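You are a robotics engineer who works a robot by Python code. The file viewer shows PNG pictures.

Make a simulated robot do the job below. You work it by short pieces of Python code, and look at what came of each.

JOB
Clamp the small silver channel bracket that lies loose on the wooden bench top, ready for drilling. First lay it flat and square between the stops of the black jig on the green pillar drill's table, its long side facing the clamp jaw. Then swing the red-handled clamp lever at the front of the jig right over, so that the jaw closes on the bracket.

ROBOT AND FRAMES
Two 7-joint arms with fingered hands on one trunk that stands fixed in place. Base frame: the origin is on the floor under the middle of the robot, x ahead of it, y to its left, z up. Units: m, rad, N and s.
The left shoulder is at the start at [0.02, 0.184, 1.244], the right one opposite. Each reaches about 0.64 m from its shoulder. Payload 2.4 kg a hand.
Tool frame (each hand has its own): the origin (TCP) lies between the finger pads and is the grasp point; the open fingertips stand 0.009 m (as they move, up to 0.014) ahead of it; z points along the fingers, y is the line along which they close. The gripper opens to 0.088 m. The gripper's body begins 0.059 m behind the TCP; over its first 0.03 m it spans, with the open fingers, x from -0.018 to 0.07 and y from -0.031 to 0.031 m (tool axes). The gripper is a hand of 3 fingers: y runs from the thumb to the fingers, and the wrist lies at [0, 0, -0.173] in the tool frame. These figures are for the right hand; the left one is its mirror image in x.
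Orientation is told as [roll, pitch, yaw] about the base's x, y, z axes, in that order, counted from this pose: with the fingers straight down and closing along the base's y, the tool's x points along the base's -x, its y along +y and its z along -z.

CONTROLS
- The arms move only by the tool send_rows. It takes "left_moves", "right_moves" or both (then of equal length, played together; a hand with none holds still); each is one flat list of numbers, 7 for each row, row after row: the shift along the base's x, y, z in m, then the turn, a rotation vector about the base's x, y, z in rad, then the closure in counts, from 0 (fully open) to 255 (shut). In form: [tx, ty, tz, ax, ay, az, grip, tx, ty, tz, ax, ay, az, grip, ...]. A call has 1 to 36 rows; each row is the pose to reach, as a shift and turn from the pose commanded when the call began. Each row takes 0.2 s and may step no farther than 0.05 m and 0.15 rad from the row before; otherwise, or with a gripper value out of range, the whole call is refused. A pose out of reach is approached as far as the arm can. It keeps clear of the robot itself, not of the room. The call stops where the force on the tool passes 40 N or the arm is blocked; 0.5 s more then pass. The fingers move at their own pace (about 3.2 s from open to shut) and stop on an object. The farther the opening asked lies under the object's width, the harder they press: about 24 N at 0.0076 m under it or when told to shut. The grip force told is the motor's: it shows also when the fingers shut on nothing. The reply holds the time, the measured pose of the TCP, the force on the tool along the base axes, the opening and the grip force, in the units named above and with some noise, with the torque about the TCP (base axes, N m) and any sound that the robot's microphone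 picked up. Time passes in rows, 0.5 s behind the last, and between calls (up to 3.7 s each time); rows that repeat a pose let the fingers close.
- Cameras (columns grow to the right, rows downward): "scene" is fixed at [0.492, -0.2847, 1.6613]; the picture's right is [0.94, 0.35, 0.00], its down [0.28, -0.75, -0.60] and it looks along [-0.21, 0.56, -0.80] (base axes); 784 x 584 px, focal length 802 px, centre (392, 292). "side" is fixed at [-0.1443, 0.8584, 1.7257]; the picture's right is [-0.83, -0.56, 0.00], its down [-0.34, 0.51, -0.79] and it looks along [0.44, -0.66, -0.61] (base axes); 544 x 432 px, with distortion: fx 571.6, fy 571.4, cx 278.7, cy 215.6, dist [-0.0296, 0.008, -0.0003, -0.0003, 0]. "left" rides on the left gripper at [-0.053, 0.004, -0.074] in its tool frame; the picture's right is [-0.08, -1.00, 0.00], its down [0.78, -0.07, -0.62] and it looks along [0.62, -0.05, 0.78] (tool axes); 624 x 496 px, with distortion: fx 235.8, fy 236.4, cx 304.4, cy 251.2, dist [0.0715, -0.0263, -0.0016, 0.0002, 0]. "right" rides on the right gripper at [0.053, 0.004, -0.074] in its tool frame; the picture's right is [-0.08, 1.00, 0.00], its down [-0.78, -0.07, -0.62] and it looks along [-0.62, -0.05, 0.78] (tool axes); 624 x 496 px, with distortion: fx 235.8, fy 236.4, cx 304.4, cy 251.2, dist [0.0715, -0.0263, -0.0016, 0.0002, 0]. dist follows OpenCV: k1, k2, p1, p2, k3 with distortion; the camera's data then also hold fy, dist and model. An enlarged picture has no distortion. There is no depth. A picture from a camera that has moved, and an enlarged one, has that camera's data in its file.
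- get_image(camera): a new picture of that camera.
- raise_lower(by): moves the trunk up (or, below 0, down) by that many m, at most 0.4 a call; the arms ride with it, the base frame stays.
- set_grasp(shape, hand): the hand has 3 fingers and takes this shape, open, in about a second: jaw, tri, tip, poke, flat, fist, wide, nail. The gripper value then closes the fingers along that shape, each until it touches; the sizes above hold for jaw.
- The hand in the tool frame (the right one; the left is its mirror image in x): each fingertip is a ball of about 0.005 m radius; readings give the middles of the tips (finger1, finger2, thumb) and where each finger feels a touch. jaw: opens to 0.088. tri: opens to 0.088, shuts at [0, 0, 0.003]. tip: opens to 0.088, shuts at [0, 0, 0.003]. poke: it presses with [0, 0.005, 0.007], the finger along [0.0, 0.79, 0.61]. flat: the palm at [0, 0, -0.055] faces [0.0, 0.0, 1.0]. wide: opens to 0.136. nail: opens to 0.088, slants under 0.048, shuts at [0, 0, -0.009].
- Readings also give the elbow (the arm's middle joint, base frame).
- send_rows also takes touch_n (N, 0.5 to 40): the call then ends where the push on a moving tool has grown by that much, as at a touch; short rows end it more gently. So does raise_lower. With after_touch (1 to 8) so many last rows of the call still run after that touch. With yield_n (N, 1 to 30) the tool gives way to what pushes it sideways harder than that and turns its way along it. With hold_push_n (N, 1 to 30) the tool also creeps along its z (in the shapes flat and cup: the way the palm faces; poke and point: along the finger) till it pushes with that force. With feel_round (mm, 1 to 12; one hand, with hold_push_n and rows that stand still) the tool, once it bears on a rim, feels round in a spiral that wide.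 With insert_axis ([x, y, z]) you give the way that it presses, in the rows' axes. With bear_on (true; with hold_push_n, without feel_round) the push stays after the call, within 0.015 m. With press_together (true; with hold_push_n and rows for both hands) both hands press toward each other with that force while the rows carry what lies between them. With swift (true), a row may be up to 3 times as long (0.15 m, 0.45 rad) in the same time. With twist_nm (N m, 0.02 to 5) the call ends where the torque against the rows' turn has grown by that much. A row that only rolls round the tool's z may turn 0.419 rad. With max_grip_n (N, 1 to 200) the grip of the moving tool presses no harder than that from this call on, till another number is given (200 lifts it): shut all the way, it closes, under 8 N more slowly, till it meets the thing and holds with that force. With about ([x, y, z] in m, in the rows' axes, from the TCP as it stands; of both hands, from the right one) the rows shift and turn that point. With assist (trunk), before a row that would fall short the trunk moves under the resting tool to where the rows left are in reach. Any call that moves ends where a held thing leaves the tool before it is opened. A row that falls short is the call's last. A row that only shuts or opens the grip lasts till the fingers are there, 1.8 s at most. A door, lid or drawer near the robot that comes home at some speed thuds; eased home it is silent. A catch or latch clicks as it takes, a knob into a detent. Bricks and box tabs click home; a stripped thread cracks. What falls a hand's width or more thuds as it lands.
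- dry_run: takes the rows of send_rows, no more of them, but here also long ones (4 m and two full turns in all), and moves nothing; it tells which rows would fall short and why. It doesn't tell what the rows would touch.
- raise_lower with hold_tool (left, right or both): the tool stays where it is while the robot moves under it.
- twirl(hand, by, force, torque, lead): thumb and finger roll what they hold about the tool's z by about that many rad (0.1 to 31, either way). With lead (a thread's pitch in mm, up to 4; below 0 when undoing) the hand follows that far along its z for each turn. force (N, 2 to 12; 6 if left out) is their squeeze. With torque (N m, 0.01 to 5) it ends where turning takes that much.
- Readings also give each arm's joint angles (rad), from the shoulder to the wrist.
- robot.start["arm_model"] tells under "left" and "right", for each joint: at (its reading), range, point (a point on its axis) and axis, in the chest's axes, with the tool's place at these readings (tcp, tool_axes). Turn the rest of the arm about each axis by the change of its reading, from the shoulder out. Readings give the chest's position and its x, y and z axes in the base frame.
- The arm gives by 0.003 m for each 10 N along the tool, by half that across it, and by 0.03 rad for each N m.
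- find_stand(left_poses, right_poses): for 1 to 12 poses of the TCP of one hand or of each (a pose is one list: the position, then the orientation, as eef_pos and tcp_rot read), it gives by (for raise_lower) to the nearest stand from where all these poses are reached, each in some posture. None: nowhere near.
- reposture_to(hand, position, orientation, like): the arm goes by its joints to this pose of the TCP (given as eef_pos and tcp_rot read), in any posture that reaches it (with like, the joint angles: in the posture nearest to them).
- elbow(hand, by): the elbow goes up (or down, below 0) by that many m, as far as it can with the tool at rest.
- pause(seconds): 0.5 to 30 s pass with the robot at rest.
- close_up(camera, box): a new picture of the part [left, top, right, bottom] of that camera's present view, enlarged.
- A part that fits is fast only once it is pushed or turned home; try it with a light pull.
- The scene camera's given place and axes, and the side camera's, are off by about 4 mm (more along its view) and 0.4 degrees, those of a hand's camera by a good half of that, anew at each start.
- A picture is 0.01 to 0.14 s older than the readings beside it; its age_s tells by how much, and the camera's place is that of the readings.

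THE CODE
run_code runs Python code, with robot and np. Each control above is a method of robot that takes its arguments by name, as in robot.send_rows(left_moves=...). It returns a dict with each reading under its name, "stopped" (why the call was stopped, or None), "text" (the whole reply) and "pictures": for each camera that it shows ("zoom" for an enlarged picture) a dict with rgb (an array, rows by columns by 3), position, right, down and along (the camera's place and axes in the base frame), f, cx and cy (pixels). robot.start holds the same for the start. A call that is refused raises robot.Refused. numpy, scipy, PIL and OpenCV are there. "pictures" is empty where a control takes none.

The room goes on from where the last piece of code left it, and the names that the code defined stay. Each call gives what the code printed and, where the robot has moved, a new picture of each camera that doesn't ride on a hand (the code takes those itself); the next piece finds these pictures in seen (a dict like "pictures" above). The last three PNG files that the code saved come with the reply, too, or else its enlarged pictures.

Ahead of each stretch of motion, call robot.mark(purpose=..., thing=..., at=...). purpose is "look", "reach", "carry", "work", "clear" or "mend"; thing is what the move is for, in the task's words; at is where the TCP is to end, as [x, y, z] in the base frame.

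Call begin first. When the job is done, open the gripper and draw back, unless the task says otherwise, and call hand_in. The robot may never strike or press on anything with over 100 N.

Request:
begin()

```text
The code runs in /workdir/runs/start0.
time_s: 0.0
left_eef_pos: [0.2287, 0.2319, 1.1611]
left_tcp_rot: [-0.001, -0.001, 0.0]
left_ft_force: [0.3, 0.8, 0.0]
left_ft_torque: [-0.01, 0.02, -0.03]
left_gripper_width: 0.0879
left_grasp_force: 0.1
left_shape: jaw
left_fingertips: [[-0.0077, 0.0489, 0.0024], [0.0082, 0.0493, 0.0032], [0.0003, -0.0501, 0.004]]
left_joint angles: [2.958, -0.291, -0.407, 2.318, 0.469, -0.822, 0.867]
left_elbow: [0.0857, 0.1244, 1.4679]
right_eef_pos: [0.3233, -0.0357, 1.2118]
right_tcp_rot: [0.001, 0.0, -0.001]
right_ft_force: [-0.1, -0.3, -0.6]
right_ft_torque: [-0.01, -0.01, -0.01]
right_gripper_width: 0.0878
right_grasp_force: 0.1
right_shape: jaw
right_fingertips: [[0.0082, 0.0495, 0.0045], [-0.0079, 0.049, 0.0042], [-0.0001, -0.0502, 0.0033]]
right_joint angles: [2.616, 0.026, 0.682, 1.546, -0.367, -1.21, -0.833]
right_elbow: [0.1571, -0.1743, 1.4397]
trunk travel left (down, up): [-0.457, 0.373]
chest position: [-0.0001, -0.0005, 1.2428]
chest axes: [[1.0, 0.0, -0.0002], [0.0, 1.0, 0.0], [0.0002, 0.0, 1.0]]
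at 0 s; pictures: scene, side
```

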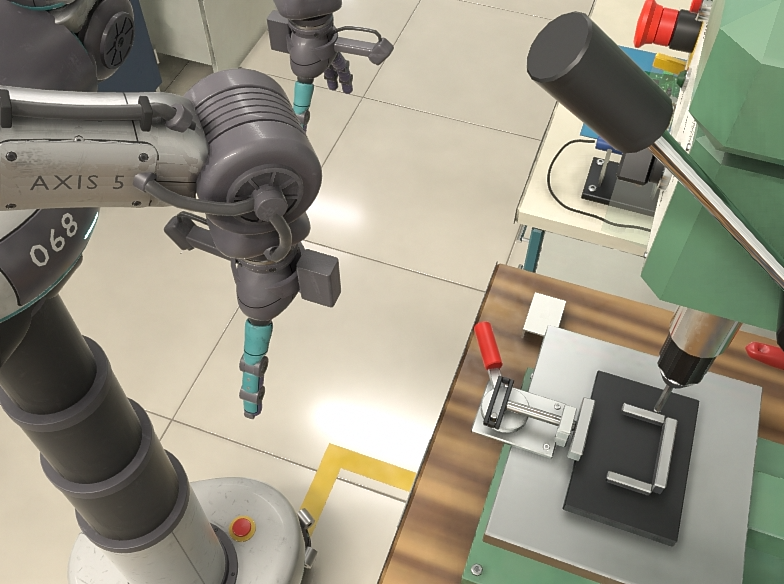

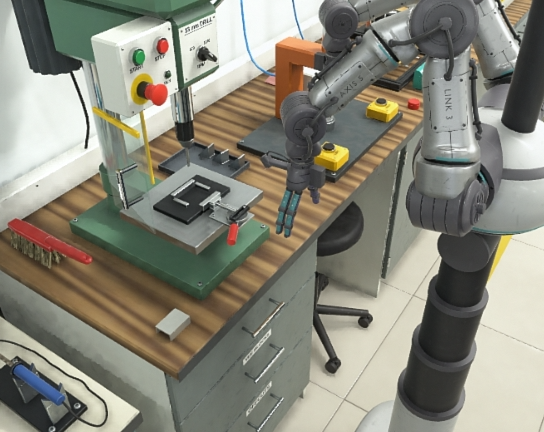

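```python
from PIL import Image
import json
print({k:(v if k not in('pictures','text') else None) for k,v in robot.start.items()})
for c,p in robot.start['pictures'].items(): print(c,{k:v for k,v in p.items() if k!='rgb'})
def save(p,n): Image.fromarray(np.asarray(p['rgb']).astype('uint8')).save(n)
Z={}
def zoom(cam,box,n):
    r=robot.close_up(camera=cam,box=box); p=r['pictures']['zoom']; Z[n]=p; save(p,n+'.png'); print(n,p['rgb'].shape,{k:v for k,v in p.items() if k!='rgb'}); return p
zoom('scene',[450,300,730,560],'s_jig');
zoom('scene',[490,270,600,360],'s_br');
zoom('side',[130,150,270,260],'d_jig');
```

```text
{'stopped': None, 'text': None, 'time_s': 0.0, 'left_eef_pos': [0.2287, 0.2319, 1.1611], 'left_tcp_rot': [-0.001, -0.001, 0.0], 'left_ft_force': [0.3, 0.8, 0.0], 'left_ft_torque': [-0.01, 0.02, -0.03], 'left_gripper_width': 0.0879, 'left_grasp_force': 0.1, 'left_shape': 'jaw', 'left_fingertips': [[-0.0077, 0.0489, 0.0024], [0.0082, 0.0493, 0.0032], [0.0003, -0.0501, 0.004]], 'left_joint angles': [2.958, -0.291, -0.407, 2.318, 0.469, -0.822, 0.867], 'left_elbow': [0.0857, 0.1244, 1.4679], 'right_eef_pos': [0.3233, -0.0357, 1.2118], 'right_tcp_rot': [0.001, 0.0, -0.001], 'right_ft_force': [-0.1, -0.3, -0.6], 'right_ft_torque': [-0.01, -0.01, -0.01], 'right_gripper_width': 0.0878, 'right_grasp_force': 0.1, 'right_shape': 'jaw', 'right_fingertips': [[0.0082, 0.0495, 0.0045], [-0.0079, 0.049, 0.0042], [-0.0001, -0.0502, 0.0033]], 'right_joint angles': [2.616, 0.026, 0.682, 1.546, -0.367, -1.21, -0.833], 'right_elbow': [0.1571, -0.1743, 1.4397], 'trunk travel left (down, up)': [-0.457, 0.373], 'chest position': [-0.0001, -0.0005, 1.2428], 'chest axes': [[1.0, 0.0, -0.0002], [0.0, 1.0, 0.0], [0.0002, 0.0, 1.0]], 'pictures': None, 'arm_model': {'left': {'at': [2.95903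, -0.29199, -0.40736, 2.31832, 0.46984, -0.82275, 0.86743], 'range': [[-1.15192, 2.96706], [-0.40143, 2.56563], [-2.56563, 2.56563], [0.03491, 2.51327], [-2.86234, 2.86234], [-2.00713, 2.00713], [-3.00197, 3.00197]], 'point': [[0.0197, 0.1231, 0.0002], [0.0197, 0.1843, 0.0002], [0.0322, 0.1636, 0.0678], [0.0855, 0.1254, 0.2241], [0.1448, 0.1601, 0.1932], [0.2288, 0.2313, 0.091], [0.2288, 0.2313, 0.036]], 'axis': [[0.0, -1.0, 0.0], [-0.9834, 0.0, 0.1814], [-0.1737, 0.2879, -0.9418], [-0.3417, 0.8793, 0.3318], [-0.5592, -0.474, 0.6801], [0.6467, -0.7628, 0.0001], [-0.0002, 0.0, 1.0]], 'slides': [False, False, False, False, False, False, False], 'tcp': [0.2288, 0.2313, -0.0821], 'tool_axes': [[-1.0, 0.0001, -0.0002], [0.0001, 1.0, 0.0], [0.0002, 0.0, -1.0]]}, 'right': {'at': [2.61572, 0.02688, 0.68295, 1.54706, -0.36582, -1.20864, -0.83252], 'range': [[-1.15192, 2.96706], [-0.40143, 2.56563], [-2.56563, 2.56563], [0.03491, 2.51327], [-2.86234, 2.86234], [-2.00713, 2.00713], [-3.00197, 3.00197]], 'point': [[0.0197, -0.1232, 0.0002], [0.0197, -0.1844, 0.0002], [0.0557, -0.1863, 0.0623], [0.1575, -0.1743, 0.1972], [0.2191, -0.1308, 0.1951], [0.3229, -0.0362, 0.142], [0.3229, -0.0362, 0.087]], 'axis': [[0.0, -1.0, 0.0], [0.865, 0.0, -0.5018], [0.5016, -0.027, 0.8647], [-0.5354, 0.7754, 0.3348], [0.6912, 0.6301, -0.3539], [0.6736, -0.7391, -0.0002], [0.0001, 0.0004, -1.0]], 'slides': [False, False, False, False, False, False, False], 'tcp': [0.3229, -0.0362, -0.0311], 'tool_axes': [[-1.0, -0.0008, -0.0001], [-0.0008, 1.0, 0.0004], [0.0001, 0.0004, -1.0]]}}}
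scene {'position': array([ 0.492 , -0.2847,  1.6613]), 'right': array([0.9362, 0.3515, 0.    ]), 'down': array([ 0.2818, -0.7507, -0.5975]), 'along': array([-0.21  ,  0.5594, -0.8018]), 'f': 802.3, 'cx': 392.0, 'cy': 292.0, 'age_s': 0.021}
right {'position': array([ 0.2709, -0.0318,  1.2867]), 'right': array([ 8.590e-02,  9.963e-01, -2.000e-04]), 'down': array([ 0.7808, -0.0671,  0.6211]), 'along': array([ 0.6189, -0.0536, -0.7837]), 'f': 235.8, 'cx': 304.4, 'cy': 251.2, 'fy': 236.4, 'dist': array([ 0.0715, -0.0263, -0.0016,  0.0002,  0.    ]), 'model': 'radial', 'age_s': 0.038}
left {'position': array([0.2822, 0.2364, 1.2359]), 'right': array([ 8.390e-02, -9.965e-01,  5.000e-04]), 'down': array([-0.7801, -0.0654,  0.6223]), 'along': array([-0.62  , -0.0527, -0.7828]), 'f': 235.8, 'cx': 304.4, 'cy': 251.2, 'fy': 236.4, 'dist': array([ 0.0715, -0.0263, -0.0016,  0.0002,  0.    ]), 'model': 'radial', 'age_s': 0.045}
side {'position': array([-0.1443,  0.8584,  1.7257]), 'right': array([-0.8312, -0.556 ,  0.    ]), 'down': array([-0.3396,  0.5077, -0.7917]), 'along': array([ 0.4402, -0.6581, -0.6109]), 'f': 571.6, 'cx': 278.7, 'cy': 215.6, 'fy': 571.4, 'dist': array([-0.0296,  0.008 , -0.0003, -0.0003,  0.    ]), 'model': 'radial', 'age_s': 0.031}
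s_jig (584, 784, 3) {'position': array([ 0.492 , -0.2847,  1.6613]), 'right': array([0.9362, 0.3515, 0.    ]), 'down': array([ 0.2818, -0.7507, -0.5975]), 'along': array([-0.21  ,  0.5594, -0.8018]), 'f': 1802.0, 'cx': -52.7, 'cy': -18.0, 'age_s': 0.021}
s_br (584, 784, 3) {'position': array([ 0.492 , -0.2847,  1.6613]), 'right': array([0.9362, 0.3515, 0.    ]), 'down': array([ 0.2818, -0.7507, -0.5975]), 'along': array([-0.21  ,  0.5594, -0.8018]), 'f': 5205.8, 'cx': -600.8, 'cy': 142.8, 'age_s': 0.021}
d_jig (435, 544, 3) {'position': array([-0.1443,  0.8584,  1.7257]), 'right': array([-0.8312, -0.556 ,  0.    ]), 'down': array([-0.3396,  0.5077, -0.7917]), 'along': array([ 0.4402, -0.6581, -0.6109]), 'f': 2216.1, 'cx': 577.5, 'cy': 258.7, 'age_s': 0.031}
at 0 s; pictures: s_jig.png, s_br.png, d_jig.png
```

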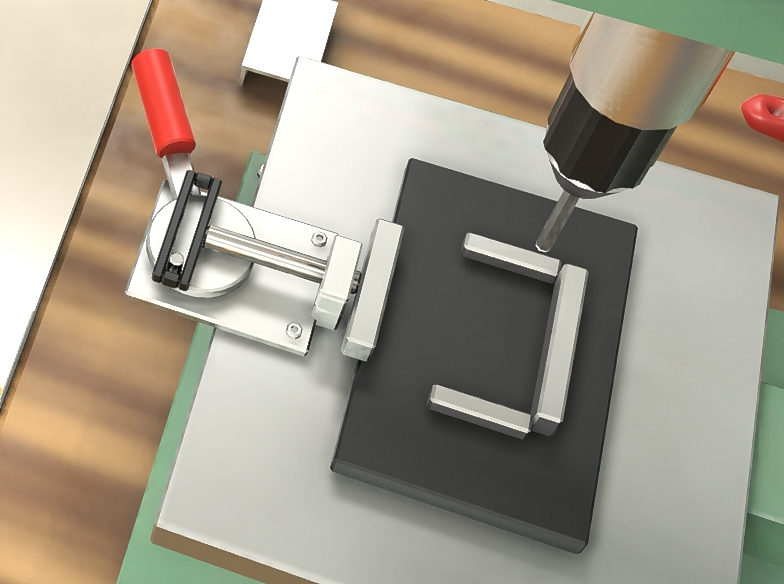

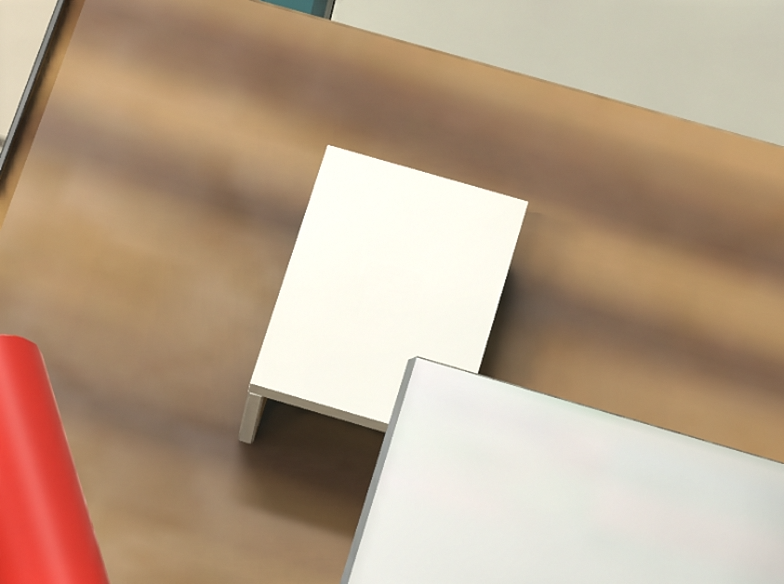

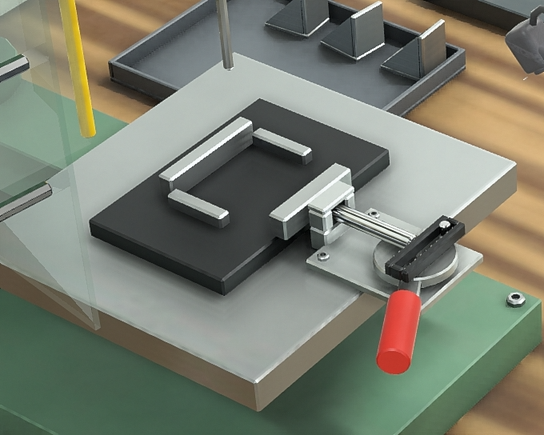

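```python
zoom('side',[145,300,205,348],'d_br');
zoom('side',[195,190,265,250],'d_lev');
zoom('scene',[460,312,610,470],'s_lev');
```

```text
d_br (435, 544, 3) {'position': array([-0.1443,  0.8584,  1.7257]), 'right': array([-0.8312, -0.556 ,  0.    ]), 'down': array([-0.3396,  0.5077, -0.7917]), 'along': array([ 0.4402, -0.6581, -0.6109]), 'f': 5144.4, 'cx': 1207.2, 'cy': -761.0, 'age_s': 0.031}
d_lev (435, 544, 3) {'position': array([-0.1443,  0.8584,  1.7257]), 'right': array([-0.8312, -0.556 ,  0.    ]), 'down': array([-0.3396,  0.5077, -0.7917]), 'along': array([ 0.4402, -0.6581, -0.6109]), 'f': 4144.2, 'cx': 625.2, 'cy': 185.5, 'age_s': 0.031}
s_lev (584, 784, 3) {'position': array([ 0.492 , -0.2847,  1.6613]), 'right': array([0.9362, 0.3515, 0.    ]), 'down': array([ 0.2818, -0.7507, -0.5975]), 'along': array([-0.21  ,  0.5594, -0.8018]), 'f': 2965.3, 'cx': -136.6, 'cy': -73.9, 'age_s': 0.021}
at 0 s; pictures: d_br.png, d_lev.png, s_lev.png
```

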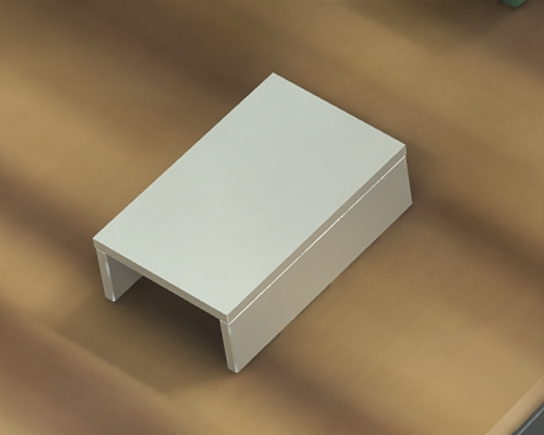

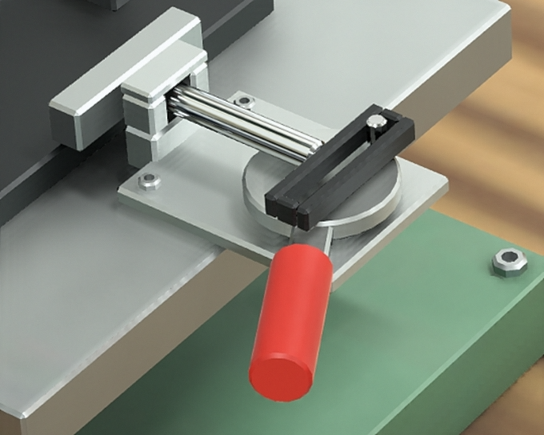

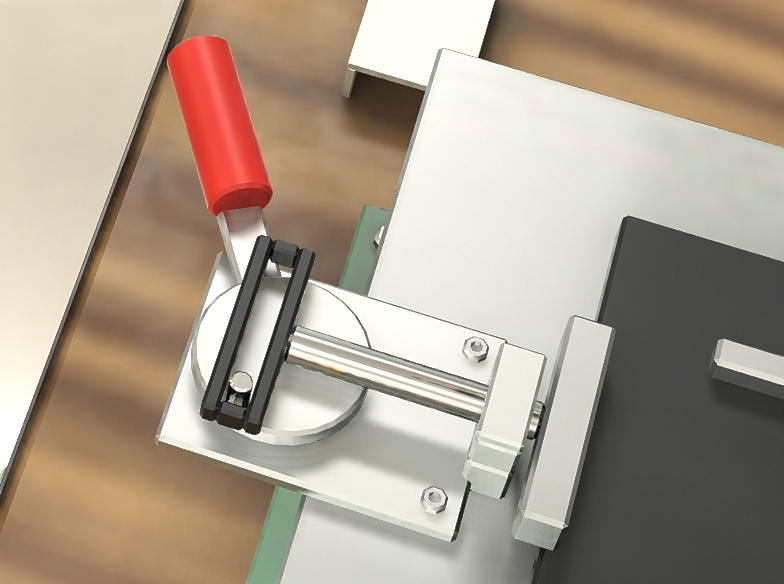

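```python
zoom('side',[150,165,235,230],'d_stop');
zoom('scene',[555,365,715,550],'s_stop');
zoom('side',[40,0,300,260],'d_drill');
```

```text
d_stop (435, 544, 3) {'position': array([-0.1443,  0.8584,  1.7257]), 'right': array([-0.8312, -0.556 ,  0.    ]), 'down': array([-0.3396,  0.5077, -0.7917]), 'along': array([ 0.4402, -0.6581, -0.6109]), 'f': 3649.4, 'cx': 822.8, 'cy': 333.3, 'age_s': 0.031}
s_stop (584, 784, 3) {'position': array([ 0.492 , -0.2847,  1.6613]), 'right': array([0.9362, 0.3515, 0.    ]), 'down': array([ 0.2818, -0.7507, -0.5975]), 'along': array([-0.21  ,  0.5594, -0.8018]), 'f': 2532.6, 'cx': -375.1, 'cy': -230.4, 'age_s': 0.021}
d_drill (435, 544, 3) {'position': array([-0.1443,  0.8584,  1.7257]), 'right': array([-0.8312, -0.556 ,  0.    ]), 'down': array([-0.3396,  0.5077, -0.7917]), 'along': array([ 0.4402, -0.6581, -0.6109]), 'f': 949.0, 'cx': 453.8, 'cy': 360.9, 'age_s': 0.031}
at 0 s; pictures: d_stop.png, s_stop.png, d_drill.png
```

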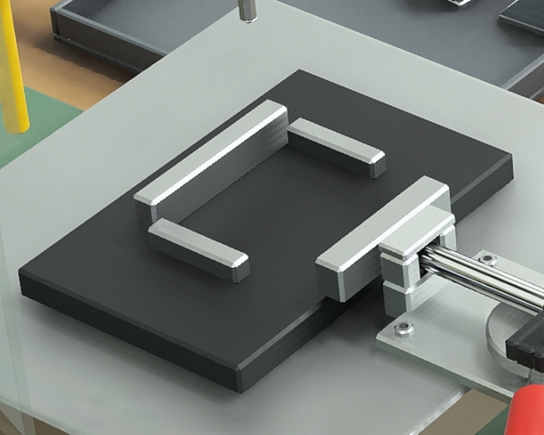

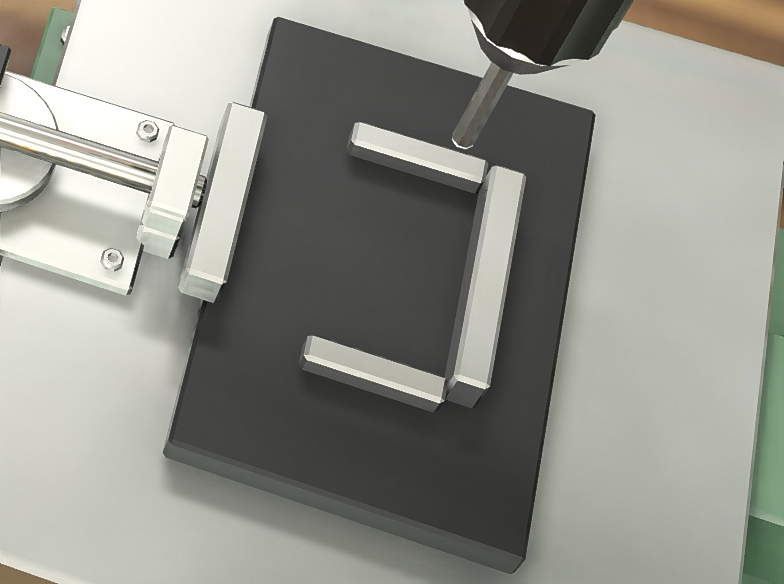

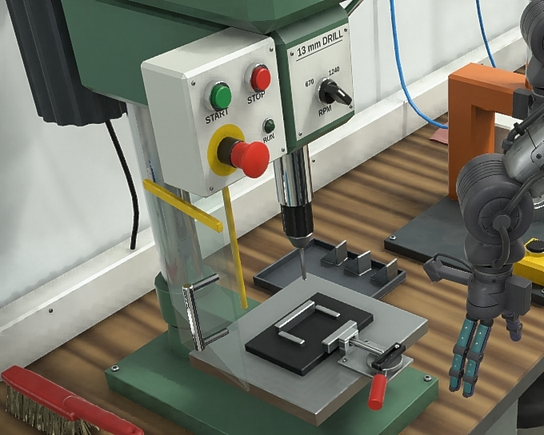

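```python
for c in ['left','right']:
    p=robot.get_image(camera=c)['pictures'][c]; Z[c+'0']=p; save(p,c+'0.png')
```

```text
at 0 s; pictures: left0.png, right0.png
```

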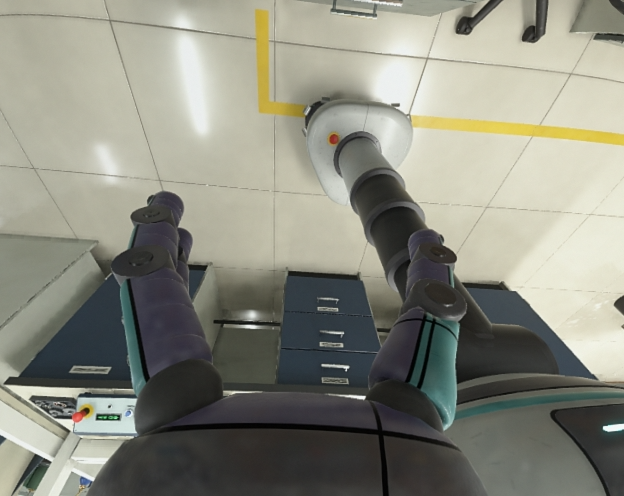

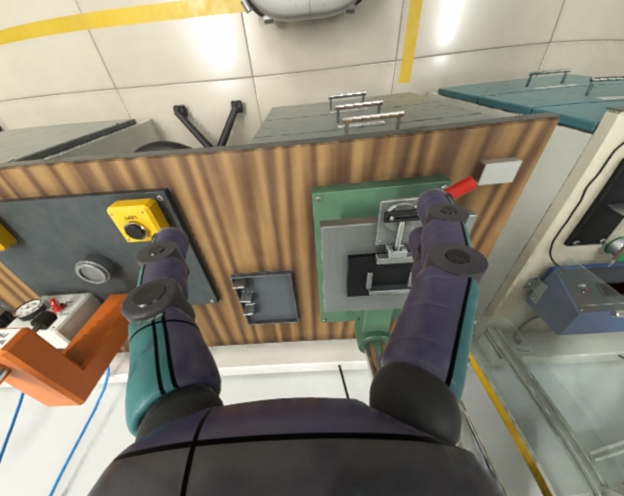

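```python
import cv2
np.set_printoptions(precision=4,suppress=True,linewidth=150)
def ray(p,uv):
    u,v=uv
    if 'dist' in p and p['dist'] is not None:
        K=np.array([[p['f'],0,p['cx']],[0,p.get('fy',p['f']),p['cy']],[0,0,1]])
        x,y=cv2.undistortPoints(np.array([[[u,v]]],float),K,np.array(p['dist']))[0,0]
    else: x,y=(u-p['cx'])/p['f'],(v-p['cy'])/p['f']
    d=x*np.array(p['right'])+y*np.array(p['down'])+np.array(p['along'])
    return np.array(p['position']),d/np.linalg.norm(d)
def proj(p,P):
    d=np.array(P)-p['position']; x,y,z=d@p['right'],d@p['down'],d@p['along']
    x,y=x/z,y/z
    if 'dist' in p and p['dist'] is not None:
        k1,k2,p1,p2,k3=p['dist']; r2=x*x+y*y; s=1+k1*r2+k2*r2*r2+k3*r2**3
        x,y=x*s+2*p1*x*y+p2*(r2+2*x*x), y*s+p1*(r2+2*y*y)+2*p2*x*y
    return np.array([p['f']*x+p['cx'],p.get('fy',p['f'])*y+p['cy']])
def tri(*obs):
    A=np.zeros((3,3));b=np.zeros(3);rs=[]
    for n,uv in obs:
        o,d=ray(Z[n],uv); M=np.eye(3)-np.outer(d,d);A+=M;b+=M@o;rs.append((o,M))
    P=np.linalg.solve(A,b)
    return P,np.array([M@(P-o) for o,M in rs])
def onz(n,uv,z):
    o,d=ray(Z[n],uv); return o+d*(z-o[2])/d[2]
Z['scene0']=robot.start['pictures']['scene'];Z['side0']=robot.start['pictures']['side']
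pts={
'br -x+y':(('s_br',(328,146)),('d_br',(227,316))),
'br +x+y':(('s_br',(528,202)),('d_br',(93,239))),
'br -x-y':(('s_br',(250,384)),('d_br',(405,146))),
'br -x-y bot':(('s_br',(239,440)),('d_br',(412,204))),
'jig -x+y':(('s_stop',(274,17)),('d_stop',(238,370))),
'jig +x+y':(('s_stop',(595,111)),('d_stop',(19,270))),
'jig +x-y':(('s_stop',(525,558)),('d_stop',(300,69))),
'jig -x-y':(('s_stop',(166,441)),('d_stop',(513,153))),
'tab -x+y':(('s_jig',(298,57)),('d_jig',(256,382))),
'tab -x-y':(('s_jig',(156,523)),('d_jig',(517,163))),
'back +x+y':(('s_stop',(524,174)),('d_stop',(136,194))),
'back -x+y':(('s_stop',(496,166)),('d_stop',(152,202))),
'back +x-y':(('s_stop',(487,382)),('d_stop',(269,99))),
'back -x-y':(('s_stop',(457,374)),('d_stop',(286,107))),
'stopL -x+y':(('s_stop',(358,122)),('d_stop',(232,263))),
'stopL -x-y':(('s_stop',(355,141)),('d_stop',(246,254))),
'stopR -x+y':(('s_stop',(312,336)),('d_stop',(371,160))),
'stopR -x-y':(('s_stop',(307,357)),('d_stop',(383,151))),
'jaw +x+y':(('s_stop',(264,111)),('d_stop',(317,259))),
'jaw -x+y':(('s_stop',(233,103)),('d_stop',(338,268))),
'jaw +x-y':(('s_stop',(222,278)),('d_stop',(426,176))),
'jaw -x-y':(('s_stop',(190,269)),('d_stop',(447,184))),
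'bit':(('s_stop',(462,145)),('d_stop',(248,19))),
'pin':(('s_lev',(240,382)),('d_lev',(376,120))),
'nut+y':(('s_lev',(476,347)),('d_lev',(148,179))),
'nut-y':(('s_lev',(434,498)),('d_lev',(244,99))),
'plate -x-y':(('s_lev',(158,437)),('d_lev',(448,179))),
'handle end':(('s_lev',(197,52)),('d_lev',(281,378))),
'handle root':(('s_lev',(241,198)),('d_lev',(303,264))),
}
T={}
for k,o in pts.items():
    P,e=tri(*o);T[k]=P;print(k,P,e[0])
```

```text
br -x+y [0.4511 0.3512 0.8438] [0.0028 0.0015 0.001 ]
br +x+y [0.491  0.3515 0.8441] [0.0028 0.0015 0.0012]
br -x-y [0.4515 0.2912 0.8438] [0.0028 0.0015 0.0009]
br -x-y bot [0.4518 0.2914 0.8243] [0.0027 0.0015 0.0009]
jig -x+y [0.5408 0.176  0.9773] [0.003  0.0016 0.0013]
jig +x+y [0.6393 0.1767 0.978 ] [0.0025 0.0014 0.0015]
jig +x-y [0.6399 0.0283 0.9789] [0.0023 0.0012 0.0011]
jig -x-y [0.5411 0.0269 0.9787] [0.003  0.0016 0.0009]
tab -x+y [0.4813 0.22   0.9651] [0.0028 0.0015 0.0011]
tab -x-y [ 0.4821 -0.0179  0.9662] [0.0022 0.0012 0.0004]
back +x+y [0.6193 0.137  0.9945] [0.0026 0.0014 0.0014]
back -x+y [0.6115 0.1371 0.9942] [0.0029 0.0015 0.0015]
back +x-y [0.6192 0.0675 0.9952] [0.0025 0.0013 0.0012]
back -x-y [0.6112 0.0673 0.9946] [0.0026 0.0014 0.0012]
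stopL -x+y [0.5716 0.1418 0.9874] [0.0032 0.0017 0.0014]
stopL -x-y [0.5718 0.135  0.9871] [0.0029 0.0016 0.0013]
stopR -x+y [0.572  0.0682 0.9874] [0.0028 0.0015 0.0011]
stopR -x-y [0.572  0.0614 0.9873] [0.0028 0.0015 0.0011]
jaw +x+y [0.5434 0.1309 0.9943] [0.0027 0.0015 0.0011]
jaw -x+y [0.5343 0.1305 0.9941] [0.0029 0.0016 0.0011]
jaw +x-y [0.5433 0.0727 0.9946] [0.0026 0.0014 0.0009]
jaw -x-y [0.5342 0.0724 0.9946] [0.0027 0.0015 0.0009]
bit [0.5912 0.1012 1.0566] [0.003  0.0016 0.0015]
pin [0.4591 0.0827 0.9929] [0.0029 0.0016 0.0007]
nut+y [0.5131 0.1246 0.9743] [0.0029 0.0016 0.001 ]
nut-y [0.5132 0.0781 0.9753] [0.0029 0.0016 0.0009]
plate -x-y [0.4422 0.0716 0.9712] [0.0025 0.0014 0.0005]
handle end [0.4186 0.1826 0.9826] [0.0027 0.0015 0.0007]
handle root [0.4432 0.1404 0.984 ] [0.0026 0.0014 0.0007]
at 0 s; pictures: none, as the robot has not moved
```

```python
zoom('scene',[130,170,380,430],'s_rh');
zoom('scene',[240,0,420,140],'s_lh');
zoom('side',[240,100,360,245],'d_lh');
```

```text
s_rh (584, 784, 3) {'position': array([ 0.492 , -0.2847,  1.6613]), 'right': array([0.9362, 0.3515, 0.    ]), 'down': array([ 0.2818, -0.7507, -0.5975]), 'along': array([-0.21  ,  0.5594, -0.8018]), 'f': 1802.0, 'cx': 699.7, 'cy': 274.0, 'age_s': 0.021}
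s_lh (584, 784, 3) {'position': array([ 0.492 , -0.2847,  1.6613]), 'right': array([0.9362, 0.3515, 0.    ]), 'down': array([ 0.2818, -0.7507, -0.5975]), 'along': array([-0.21  ,  0.5594, -0.8018]), 'f': 3346.6, 'cx': 650.6, 'cy': 1218.1, 'age_s': 0.021}
d_lh (435, 544, 3) {'position': array([-0.1443,  0.8584,  1.7257]), 'right': array([-0.8312, -0.556 ,  0.    ]), 'down': array([-0.3396,  0.5077, -0.7917]), 'along': array([ 0.4402, -0.6581, -0.6109]), 'f': 1712.9, 'cx': 208.0, 'cy': 346.9, 'age_s': 0.031}
at 0 s; pictures: s_rh.png, s_lh.png, d_lh.png
```

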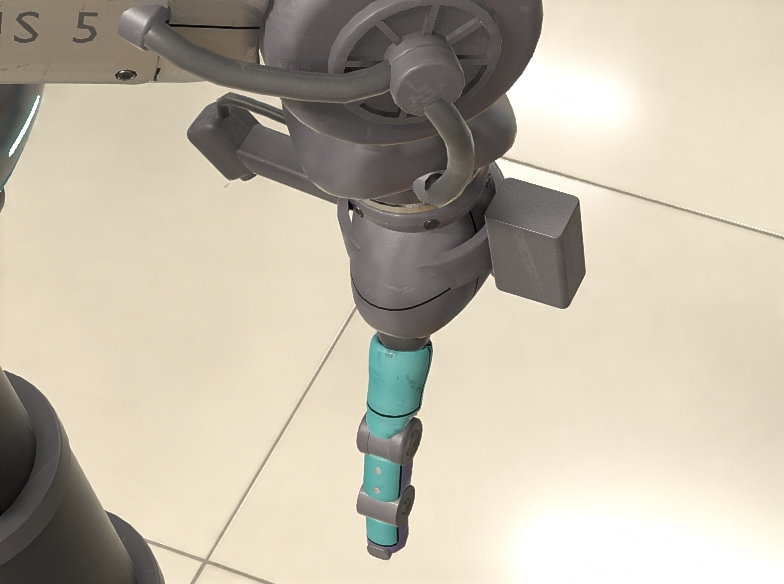

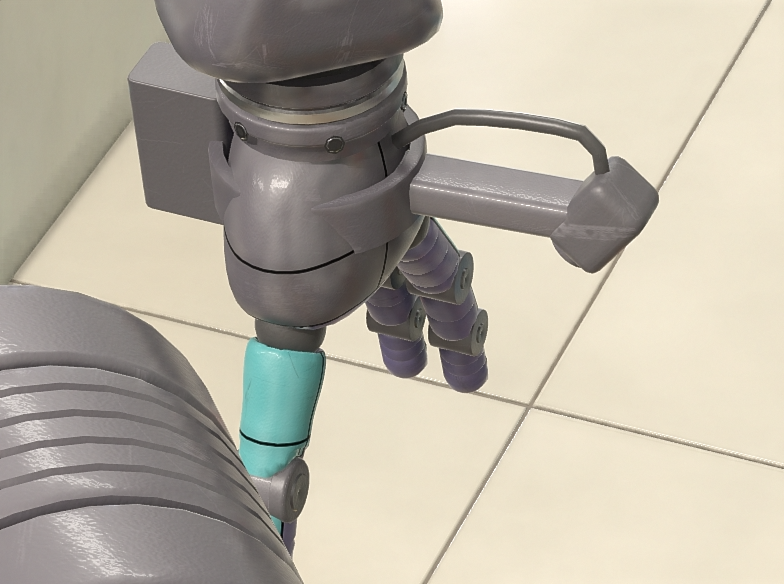

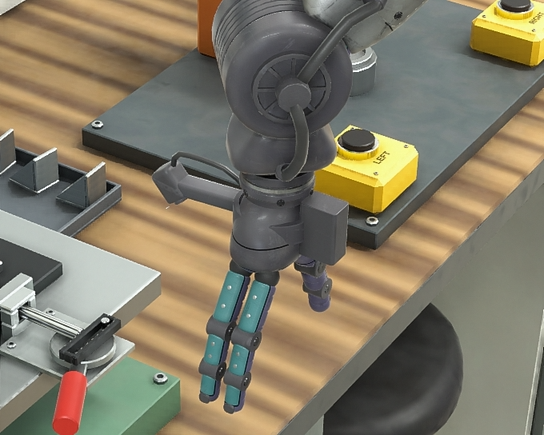

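```python
zoom('scene',[500,0,784,420],'s_head');
zoom('side',[80,70,240,230],'d_head');
zoom('right',[300,110,570,350],'r_b');
```

```text
s_head (584, 784, 3) {'position': array([ 0.492 , -0.2847,  1.6613]), 'right': array([0.9362, 0.3515, 0.    ]), 'down': array([ 0.2818, -0.7507, -0.5975]), 'along': array([-0.21  ,  0.5594, -0.8018]), 'f': 1115.5, 'cx': 238.9, 'cy': 406.0, 'age_s': 0.021}
d_head (435, 544, 3) {'position': array([-0.1443,  0.8584,  1.7257]), 'right': array([-0.8312, -0.556 ,  0.    ]), 'down': array([-0.3396,  0.5077, -0.7917]), 'along': array([ 0.4402, -0.6581, -0.6109]), 'f': 1546.8, 'cx': 594.4, 'cy': 395.8, 'age_s': 0.031}
r_b (497, 624, 3) {'position': array([ 0.2709, -0.0318,  1.2867]), 'right': array([ 0.0859,  0.9963, -0.0002]), 'down': array([ 0.7808, -0.0671,  0.6211]), 'along': array([ 0.6189, -0.0536, -0.7837]), 'f': 498.0, 'cx': 48.8, 'cy': 290.4, 'age_s': 0.038}
at 0 s; pictures: s_head.png, d_head.png, r_b.png
```

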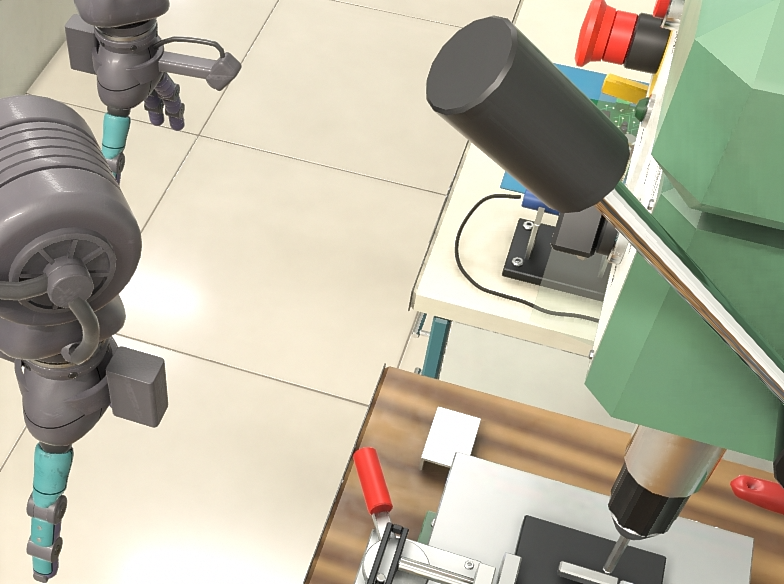

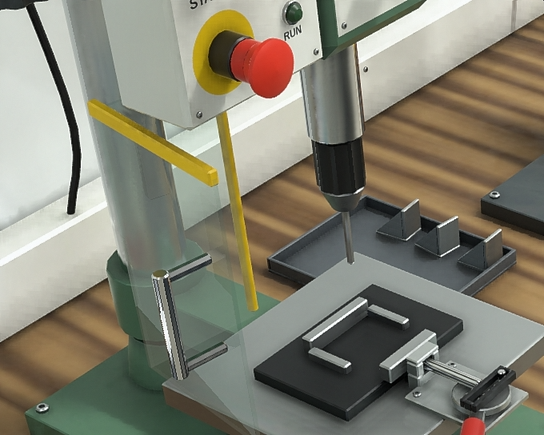

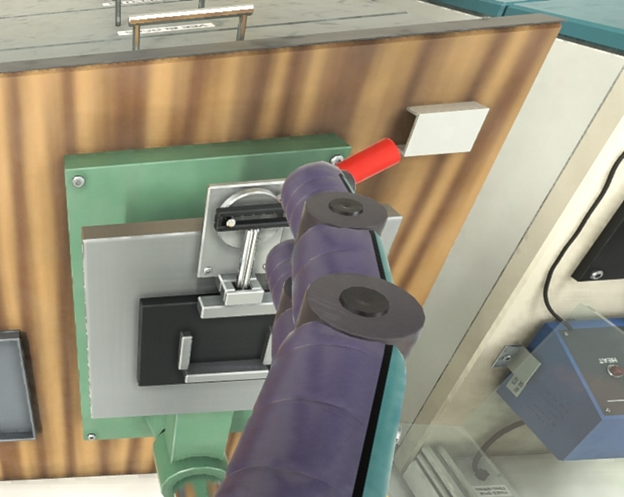

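```python
def onp(n,uv,ax,val):
    o,d=ray(Z[n],uv); return o+d*(val-o[ax])/d[ax]
def onaxis(n,uv,xy):
    o,d=ray(Z[n],uv); t=((np.array(xy)-o[:2])@d[:2])/(d[:2]@d[:2]); P=o+t*d; return P, np.linalg.norm(P[:2]-xy)
ax=(0.5912+0.003,0.1012+0.0016)
for k,uv in {'bit':(351,262),'chuck bot':(345,208),'chuck L':(319,188),'chuck R':(366,183),'quill L':(311,135),'quill R':(363,130),'quill top':(301,70)}.items(): print(k,onaxis('d_head',uv,ax),onaxis('d_head',uv,(0.5882,0.0996)))
print('estop',tri(('s_head',(583,32)),('d_head',(274,68))))
print('run',tri(('s_head',(640,110)),('d_head',(294,14))))
print('rpm',tri(('s_head',(565,235)),('d_drill',(343,97))))
print('plate corner',tri(('s_head',(592,356)),('d_drill',(349,104))))
print('head bottom corner', onp('s_head',(586,384),0,0.535), onp('d_head',(336,48),0,0.535))
print('ctrl box corner', onp('d_head',(195,127),0,0.545),onp('d_head',(322,58),0,0.545))
print('yellow end',tri(('s_head',(606,85)),('d_head',(214,177))))
L=np.array(robot.start['left_eef_pos']);R=np.array(robot.start['right_eef_pos'])
print('left hand')
for k,(uv,dy) in {'cam tip':((659,195),0),'cam bot':((594,273),-0.005),'cam top':((617,157),0.01),'box top out':((129,80),-0.012),'box bot out':((147,207),-0.012),'box bot in':((222,222),-0.012),'box top in':((215,97),-0.012),'box top out far':((160,42),0.012),'cable':((585,125),0),'flange R':((405,75),0),'flange L':((218,90),0),'wr R':((441,10),0),'wr L':((157,5),0)}.items():
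    print(k,onp('s_lh',uv,1,L[1]+dy)-L)
for k,o in {'f1 tip':(('s_lh',(463,371)),('d_lh',(210,391))),'f2 tip':(('s_lh',(403,356)),('d_lh',(234,402))),'box top -x-y':(('s_lh',(129,80)),('d_lh',(349,203))),'box top -x+y':(('s_lh',(160,42)),('d_lh',(335,214)))}.items():
    P,e=tri(*o);print(k,P-L,e[0])
from scipy.spatial.transform import Rotation as Rot
R0=np.diag([-1,1,-1.])
def Rtool(rpy): return Rot.from_euler('xyz',rpy).as_matrix()@R0
for h in ['left','right']:
  for t in robot.start[h+'_fingertips']:
    P=np.array(robot.start[h+'_eef_pos'])+Rtool(robot.start[h+'_tcp_rot'])@t
    print(h,P,[ (n,proj(Z[n],P).round(1)) for n in ['s_lh','d_lh','s_rh']])
print('with right cam')
for k,uv in {'br -x+y':(489,108),'br +x+y':(471,151),'br -x-y':(416,114),'jig +x-y':(138,385),'jig -x-y':(139,302),'pin':(231,222),'tab -x-y':(82,239),'nut-y':(208,270)}.items():
    P,e=tri(*pts[k],('r_b',uv));print(k,P,np.linalg.norm(e,axis=1),proj(Z['r_b'],T[k]).round(1),uv)
```

```text
bit (array([0.594 , 0.1026, 1.0586]), np.float64(0.00021784408909593478)) (array([0.5927, 0.104 , 1.0598]), np.float64(0.006310163474233019))
chuck bot (array([0.594 , 0.1026, 1.1082]), np.float64(0.00032853440119709823)) (array([0.5926, 0.1039, 1.1093]), np.float64(0.006199672596287562))
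chuck L (array([0.6065, 0.1153, 1.128 ]), np.float64(0.01753752921340123)) (array([0.6051, 0.1167, 1.1291]), np.float64(0.024032618846203644))
chuck R (array([0.5809, 0.0902, 1.1286]), np.float64(0.018356535628396894)) (array([0.5796, 0.0915, 1.1296]), np.float64(0.011796803173117027))
quill L (array([0.6072, 0.116 , 1.1735]), np.float64(0.01856621058009234)) (array([0.6058, 0.1174, 1.1745]), np.float64(0.02505933656135596))
quill R (array([0.5795, 0.089 , 1.1739]), np.float64(0.020177452844897387)) (array([0.5783, 0.0903, 1.1749]), np.float64(0.013614641862590114))
quill top (array([0.6082, 0.117 , 1.2264]), np.float64(0.01989769459064148)) (array([0.6067, 0.1184, 1.2274]), np.float64(0.02638826970768958))
estop (array([0.4862, 0.2541, 1.3126]), array([[ 0.0034,  0.0018,  0.0026],
       [-0.0034, -0.0018, -0.0026]]))
run (array([0.5234, 0.1954, 1.3163]), array([[ 0.0034,  0.0018,  0.0027],
       [-0.0034, -0.0018, -0.0027]]))
rpm (array([0.506 , 0.0955, 1.3184]), array([[ 0.0041,  0.0022,  0.0025],
       [-0.0041, -0.0022, -0.0025]]))
plate corner (array([0.5316, 0.0561, 1.2911]), array([[ 0.0041,  0.0022,  0.0024],
       [-0.0041, -0.0022, -0.0024]]))
head bottom corner [0.535  0.1033 1.2128] [0.535  0.1543 1.277 ]
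ctrl box corner [0.545  0.2764 1.2687] [0.545  0.1583 1.2688]
yellow end (array([0.506 , 0.2975, 1.253 ]), array([[ 0.0029,  0.0015,  0.0022],
       [-0.0029, -0.0015, -0.0022]]))
left hand
cam tip [ 0.0711 -0.      0.0952]
cam bot [ 0.0592 -0.005   0.0771]
cam top [0.0585 0.01   0.094 ]
box top out [-0.0367 -0.012   0.1027]
box bot out [-0.0367 -0.012   0.0727]
box bot in [-0.0197 -0.012   0.0735]
box top in [-0.0178 -0.012   0.1034]
box top out far [-0.0424  0.012   0.0948]
cable [ 0.0558 -0.      0.1073]
flange R [ 0.0181 -0.      0.1094]
flange L [-0.0236 -0.      0.0958]
wr R [ 0.0266 -0.      0.1256]
wr L [-0.035  -0.      0.1124]
f1 tip [ 0.0092  0.0471 -0.0006] [0.003  0.0017 0.0003]
f2 tip [-0.0059  0.0474 -0.0008] [0.003  0.0017 0.0003]
box top -x-y [-0.035  -0.0096  0.1018] [ 0.0023  0.0013 -0.0001]
box top -x+y [-0.0345  0.0035  0.1022] [ 0.0023  0.0013 -0.    ]
left [0.2364 0.2808 1.1587] [('s_lh', array([475.2, 368.6])), ('d_lh', array([217. , 397.5])), ('s_rh', array([ 605.2, -183.4]))]
left [0.2205 0.2812 1.1578] [('s_lh', array([412.7, 354.8])), ('d_lh', array([242.2, 409.9])), ('s_rh', array([ 571.6, -190.9]))]
left [0.2284 0.1818 1.1571] [('s_lh', array([266. , 645.7])), ('d_lh', array([326.9, 311.2])), ('s_rh', array([492.6, -34.2]))]
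right [0.3151 0.0138 1.2073] [('s_lh', array([ 293.4, 1202.2])), ('d_lh', array([347.8,  68.9])), ('s_rh', array([507.4, 265.5]))]
right [0.3312 0.0133 1.2076] [('s_lh', array([ 379.2, 1230.3])), ('d_lh', array([326.1,  61.3])), ('s_rh', array([553.6, 280.6]))]
right [ 0.3233 -0.0859  1.2084] [('s_lh', array([  72.8, 1702.7])), ('d_lh', array([412.2,   4.2])), ('s_rh', array([388.6, 534.9]))]
with right cam
br -x+y [0.4521 0.3492 0.8406] [0.0042 0.0044 0.0041] [500.2 108.5] (489, 108)
br +x+y [0.4919 0.3497 0.8412] [0.004  0.0043 0.0037] [480.4 151.7] (471, 151)
br -x-y [0.4526 0.2883 0.84  ] [0.0049 0.0048 0.0053] [429.3 114.7] (416, 114)
jig +x-y [0.6404 0.0253 0.976 ] [0.0035 0.0049 0.0052] [146.7 389.6] (138, 385)
jig -x-y [0.5407 0.0239 0.9752] [0.0034 0.0062 0.0062] [149.3 309.7] (139, 302)
pin [0.4588 0.0808 0.9907] [0.0029 0.005  0.0039] [239.4 227.2] (231, 222)
tab -x-y [ 0.4815 -0.0205  0.9641] [0.0024 0.0046 0.0048] [ 90.7 244.6] (82, 239)
nut-y [0.513  0.076  0.9727] [0.0029 0.0053 0.0044] [216.1 275.6] (208, 270)
at 0 s; pictures: none, as the robot has not moved
```

```python
zoom('side',[80,95,180,245],'d_guard');
zoom('scene',[580,40,720,240],'s_guard');
zoom('right',[330,250,624,496],'r_guard');
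print(tri(('s_head',(534,283)),('d_head',(253,428))))
for k,uv in {'yellow far':(92,105),'yellow near':(214,177),'rod bot':(252,308),'rod top':(222,115),'standoff':(210,260),'standoff2':(227,348),'corner':(253,428)}.items(): print(k,onp('d_head',uv,1,0.299))
```

```text
d_guard (435, 544, 3) {'position': array([-0.1443,  0.8584,  1.7257]), 'right': array([-0.8312, -0.556 ,  0.    ]), 'down': array([-0.3396,  0.5077, -0.7917]), 'along': array([ 0.4402, -0.6581, -0.6109]), 'f': 1651.2, 'cx': 702.8, 'cy': 349.8, 'age_s': 0.031}
s_guard (584, 784, 3) {'position': array([ 0.492 , -0.2847,  1.6613]), 'right': array([0.9362, 0.3515, 0.    ]), 'down': array([ 0.2818, -0.7507, -0.5975]), 'along': array([-0.21  ,  0.5594, -0.8018]), 'f': 2342.6, 'cx': -360.6, 'cy': 735.8, 'age_s': 0.021}
r_guard (497, 624, 3) {'position': array([ 0.2709, -0.0318,  1.2867]), 'right': array([ 0.0859,  0.9963, -0.0002]), 'down': array([ 0.7808, -0.0671,  0.6211]), 'along': array([ 0.6189, -0.0536, -0.7837]), 'f': 455.7, 'cx': -23.7, 'cy': 2.2, 'age_s': 0.038}
(array([0.4989, 0.3088, 1.0688]), array([[ 0.0016,  0.0008,  0.0008],
       [-0.0016, -0.0008, -0.0008]]))
yellow far [0.6114 0.299  1.2746]
yellow near [0.5089 0.299  1.2552]
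rod bot [0.4941 0.299  1.1642]
rod top [0.4927 0.299  1.3017]
standoff [0.5262 0.299  1.1892]
standoff2 [0.525  0.299  1.1201]
corner [0.5129 0.299  1.057 ]
at 0 s; pictures: d_guard.png, s_guard.png, r_guard.png
```

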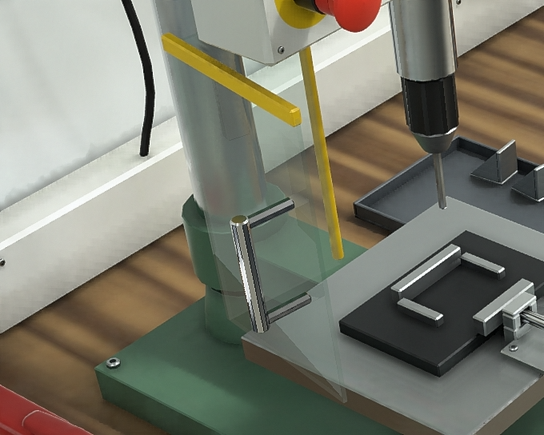

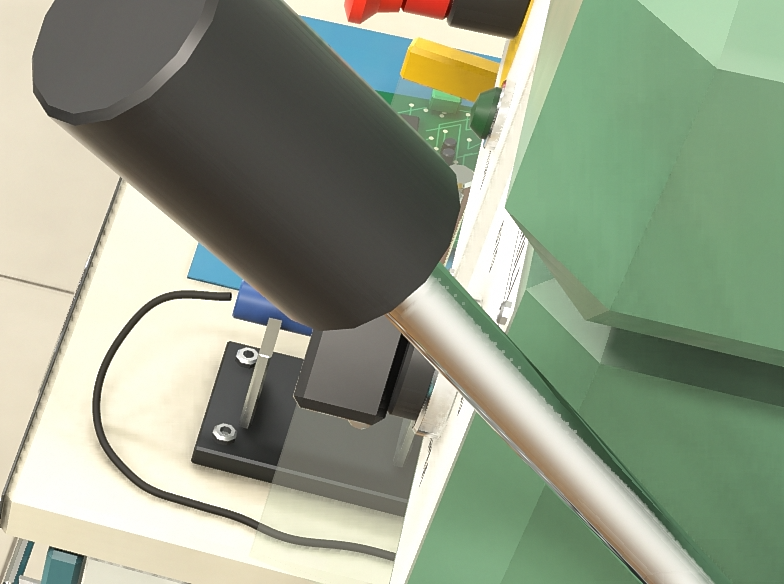

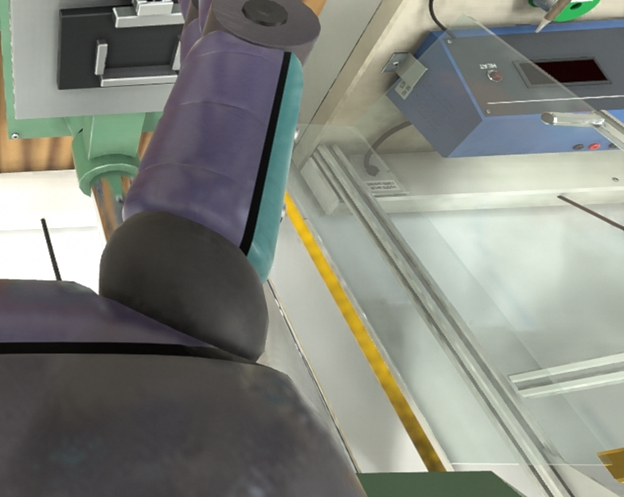

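```python
from scipy.optimize import least_squares
def camof(n):
    return {'s':'scene','d':'side','r':'right','l':'left'}[n[0]] if not n.startswith('side') else 'side'
def corr(p,c):
    # c: 6 params in camera axes
    A=np.array([p['right'],p['down'],p['along']]).T
    A2=A@Rot.from_rotvec(c[3:]).as_matrix()
    q=dict(p);q['position']=np.array(p['position'])+A@c[:3];q['right'],q['down'],q['along']=A2.T
    return q
CAMS=['scene','side','right','left']
def bundle(pts,known,extra=None):
    names=list(pts)
    x0=np.concatenate([np.zeros(24)]+[tri(*pts[k])[0] for k in names])
    def res(x):
        C={c:x[6*i:6*i+6] for i,c in enumerate(CAMS)};r=[]
        for c in CAMS:
            s=1 if c in('scene','side') else .55
            r+=list(C[c]/(s*np.array([.003,.003,.005,.005,.005,.005])))
        Q={}
        def q(n):
            if n not in Q:Q[n]=corr(Z[n],C[camof(n)])
            return Q[n]
        PP={k:x[24+3*i:27+3*i] for i,k in enumerate(names)}
        for k in names:
            P=PP[k]
            for n,uv in pts[k]:
                sg=max(1.5,0.0004*Z[n]['f']/np.linalg.norm(P-Z[n]['position']))
                r+=list((proj(q(n),P)-uv)/sg)
        for P,n,uv,sg in known: r+=list((proj(q(n),P)-uv)/sg)
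        if extra: r+=extra(PP)
        return np.array(r)
    s=least_squares(res,x0,x_scale=0.001,loss='soft_l1',f_scale=2)
    x=s.x
    return {c:x[6*i:6*i+6] for i,c in enumerate(CAMS)},{k:x[24+3*i:27+3*i] for i,k in enumerate(names)},s
P2={k:list(v) for k,v in pts.items()}
for k,uv in {'br -x+y':(489,108),'br +x+y':(471,151),'br -x-y':(416,114),'jig +x-y':(138,385),'jig -x-y':(139,304),'pin':(231,222),'tab -x-y':(82,239),'nut-y':(208,270)}.items(): P2[k].append(('r_b',uv))
known=[(L+[.008,.049,-.003],'s_lh',(463,371),5),(L+[-.008,.049,-.003],'s_lh',(403,356),5),(L+[.008,.049,-.003],'d_lh',(210,392),3),(L+[-.008,.049,-.003],'d_lh',(234,403),3),(L+[0,-.05,-.003],'d_lh',(320,302),3),(R+[0,-.05,-.003],'s_rh',(387,537),5)]
def extra(PP):
    r=[]
    for g in (['jig -x+y','jig +x+y','jig +x-y','jig -x-y'],['tab -x+y','tab -x-y'],['br -x+y','br +x+y','br -x-y']):
        z=np.array([PP[k][2] for k in g]); r+=list((z-z.mean())/0.0003)
    return r
C,T2,s=bundle(P2,known,extra)
print(s.cost);print(C)
for k in T2: print(k,T2[k])
th=np.radians(53)
print(robot.find_stand(left_poses=[[.468,.321,.841,0,-th,0],[.586,.102,.997,0,-th,0],[.586,.102,1.03,0,-th,0],[.428,.167,.983,0,0,-1.047],[.391,.1016,.983,0,0,0],[.428,.037,.983,0,0,1.047]])['text'])
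```

```text
14.56334028115895
{'scene': array([ 0.0003, -0.0002, -0.0029, -0.0013,  0.0016,  0.008 ]), 'side': array([ 0.0014,  0.0007,  0.0021, -0.003 ,  0.0028,  0.002 ]), 'right': array([ 0.0025,  0.0003, -0.0008,  0.0004,  0.003 , -0.0005]), 'left': array([-0.,  0.,  0.,  0., -0., -0.])}
br -x+y [0.4512 0.35   0.8391]
br +x+y [0.4912 0.3501 0.8391]
br -x-y [0.4512 0.2899 0.839 ]
br -x-y bot [0.4514 0.2902 0.8194]
jig -x+y [0.5404 0.174  0.973 ]
jig +x+y [0.6397 0.1739 0.9731]
jig +x-y [0.6398 0.0253 0.9731]
jig -x-y [0.5399 0.0246 0.9731]
tab -x+y [0.4808 0.2186 0.9608]
tab -x-y [ 0.4805 -0.0198  0.9608]
back +x+y [0.6193 0.1343 0.9895]
back -x+y [0.6114 0.1345 0.9892]
back +x-y [0.6189 0.0647 0.99  ]
back -x-y [0.6109 0.0646 0.9894]
stopL -x+y [0.5713 0.1395 0.9826]
stopL -x-y [0.5714 0.1328 0.9823]
stopR -x+y [0.5714 0.0658 0.9823]
stopR -x-y [0.5713 0.059  0.9822]
jaw +x+y [0.5429 0.1289 0.9896]
jaw -x+y [0.5337 0.1286 0.9894]
jaw +x-y [0.5425 0.0707 0.9897]
jaw -x-y [0.5333 0.0704 0.9896]
bit [0.5909 0.0987 1.052 ]
pin [0.4577 0.0815 0.9883]
nut+y [0.5123 0.1229 0.9695]
nut-y [0.5121 0.0763 0.9703]
plate -x-y [0.4407 0.0704 0.9665]
handle end [0.4175 0.1817 0.9785]
handle root [0.442  0.1394 0.9796]
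by: -0.1
at 0 s; pictures: scene, side
```

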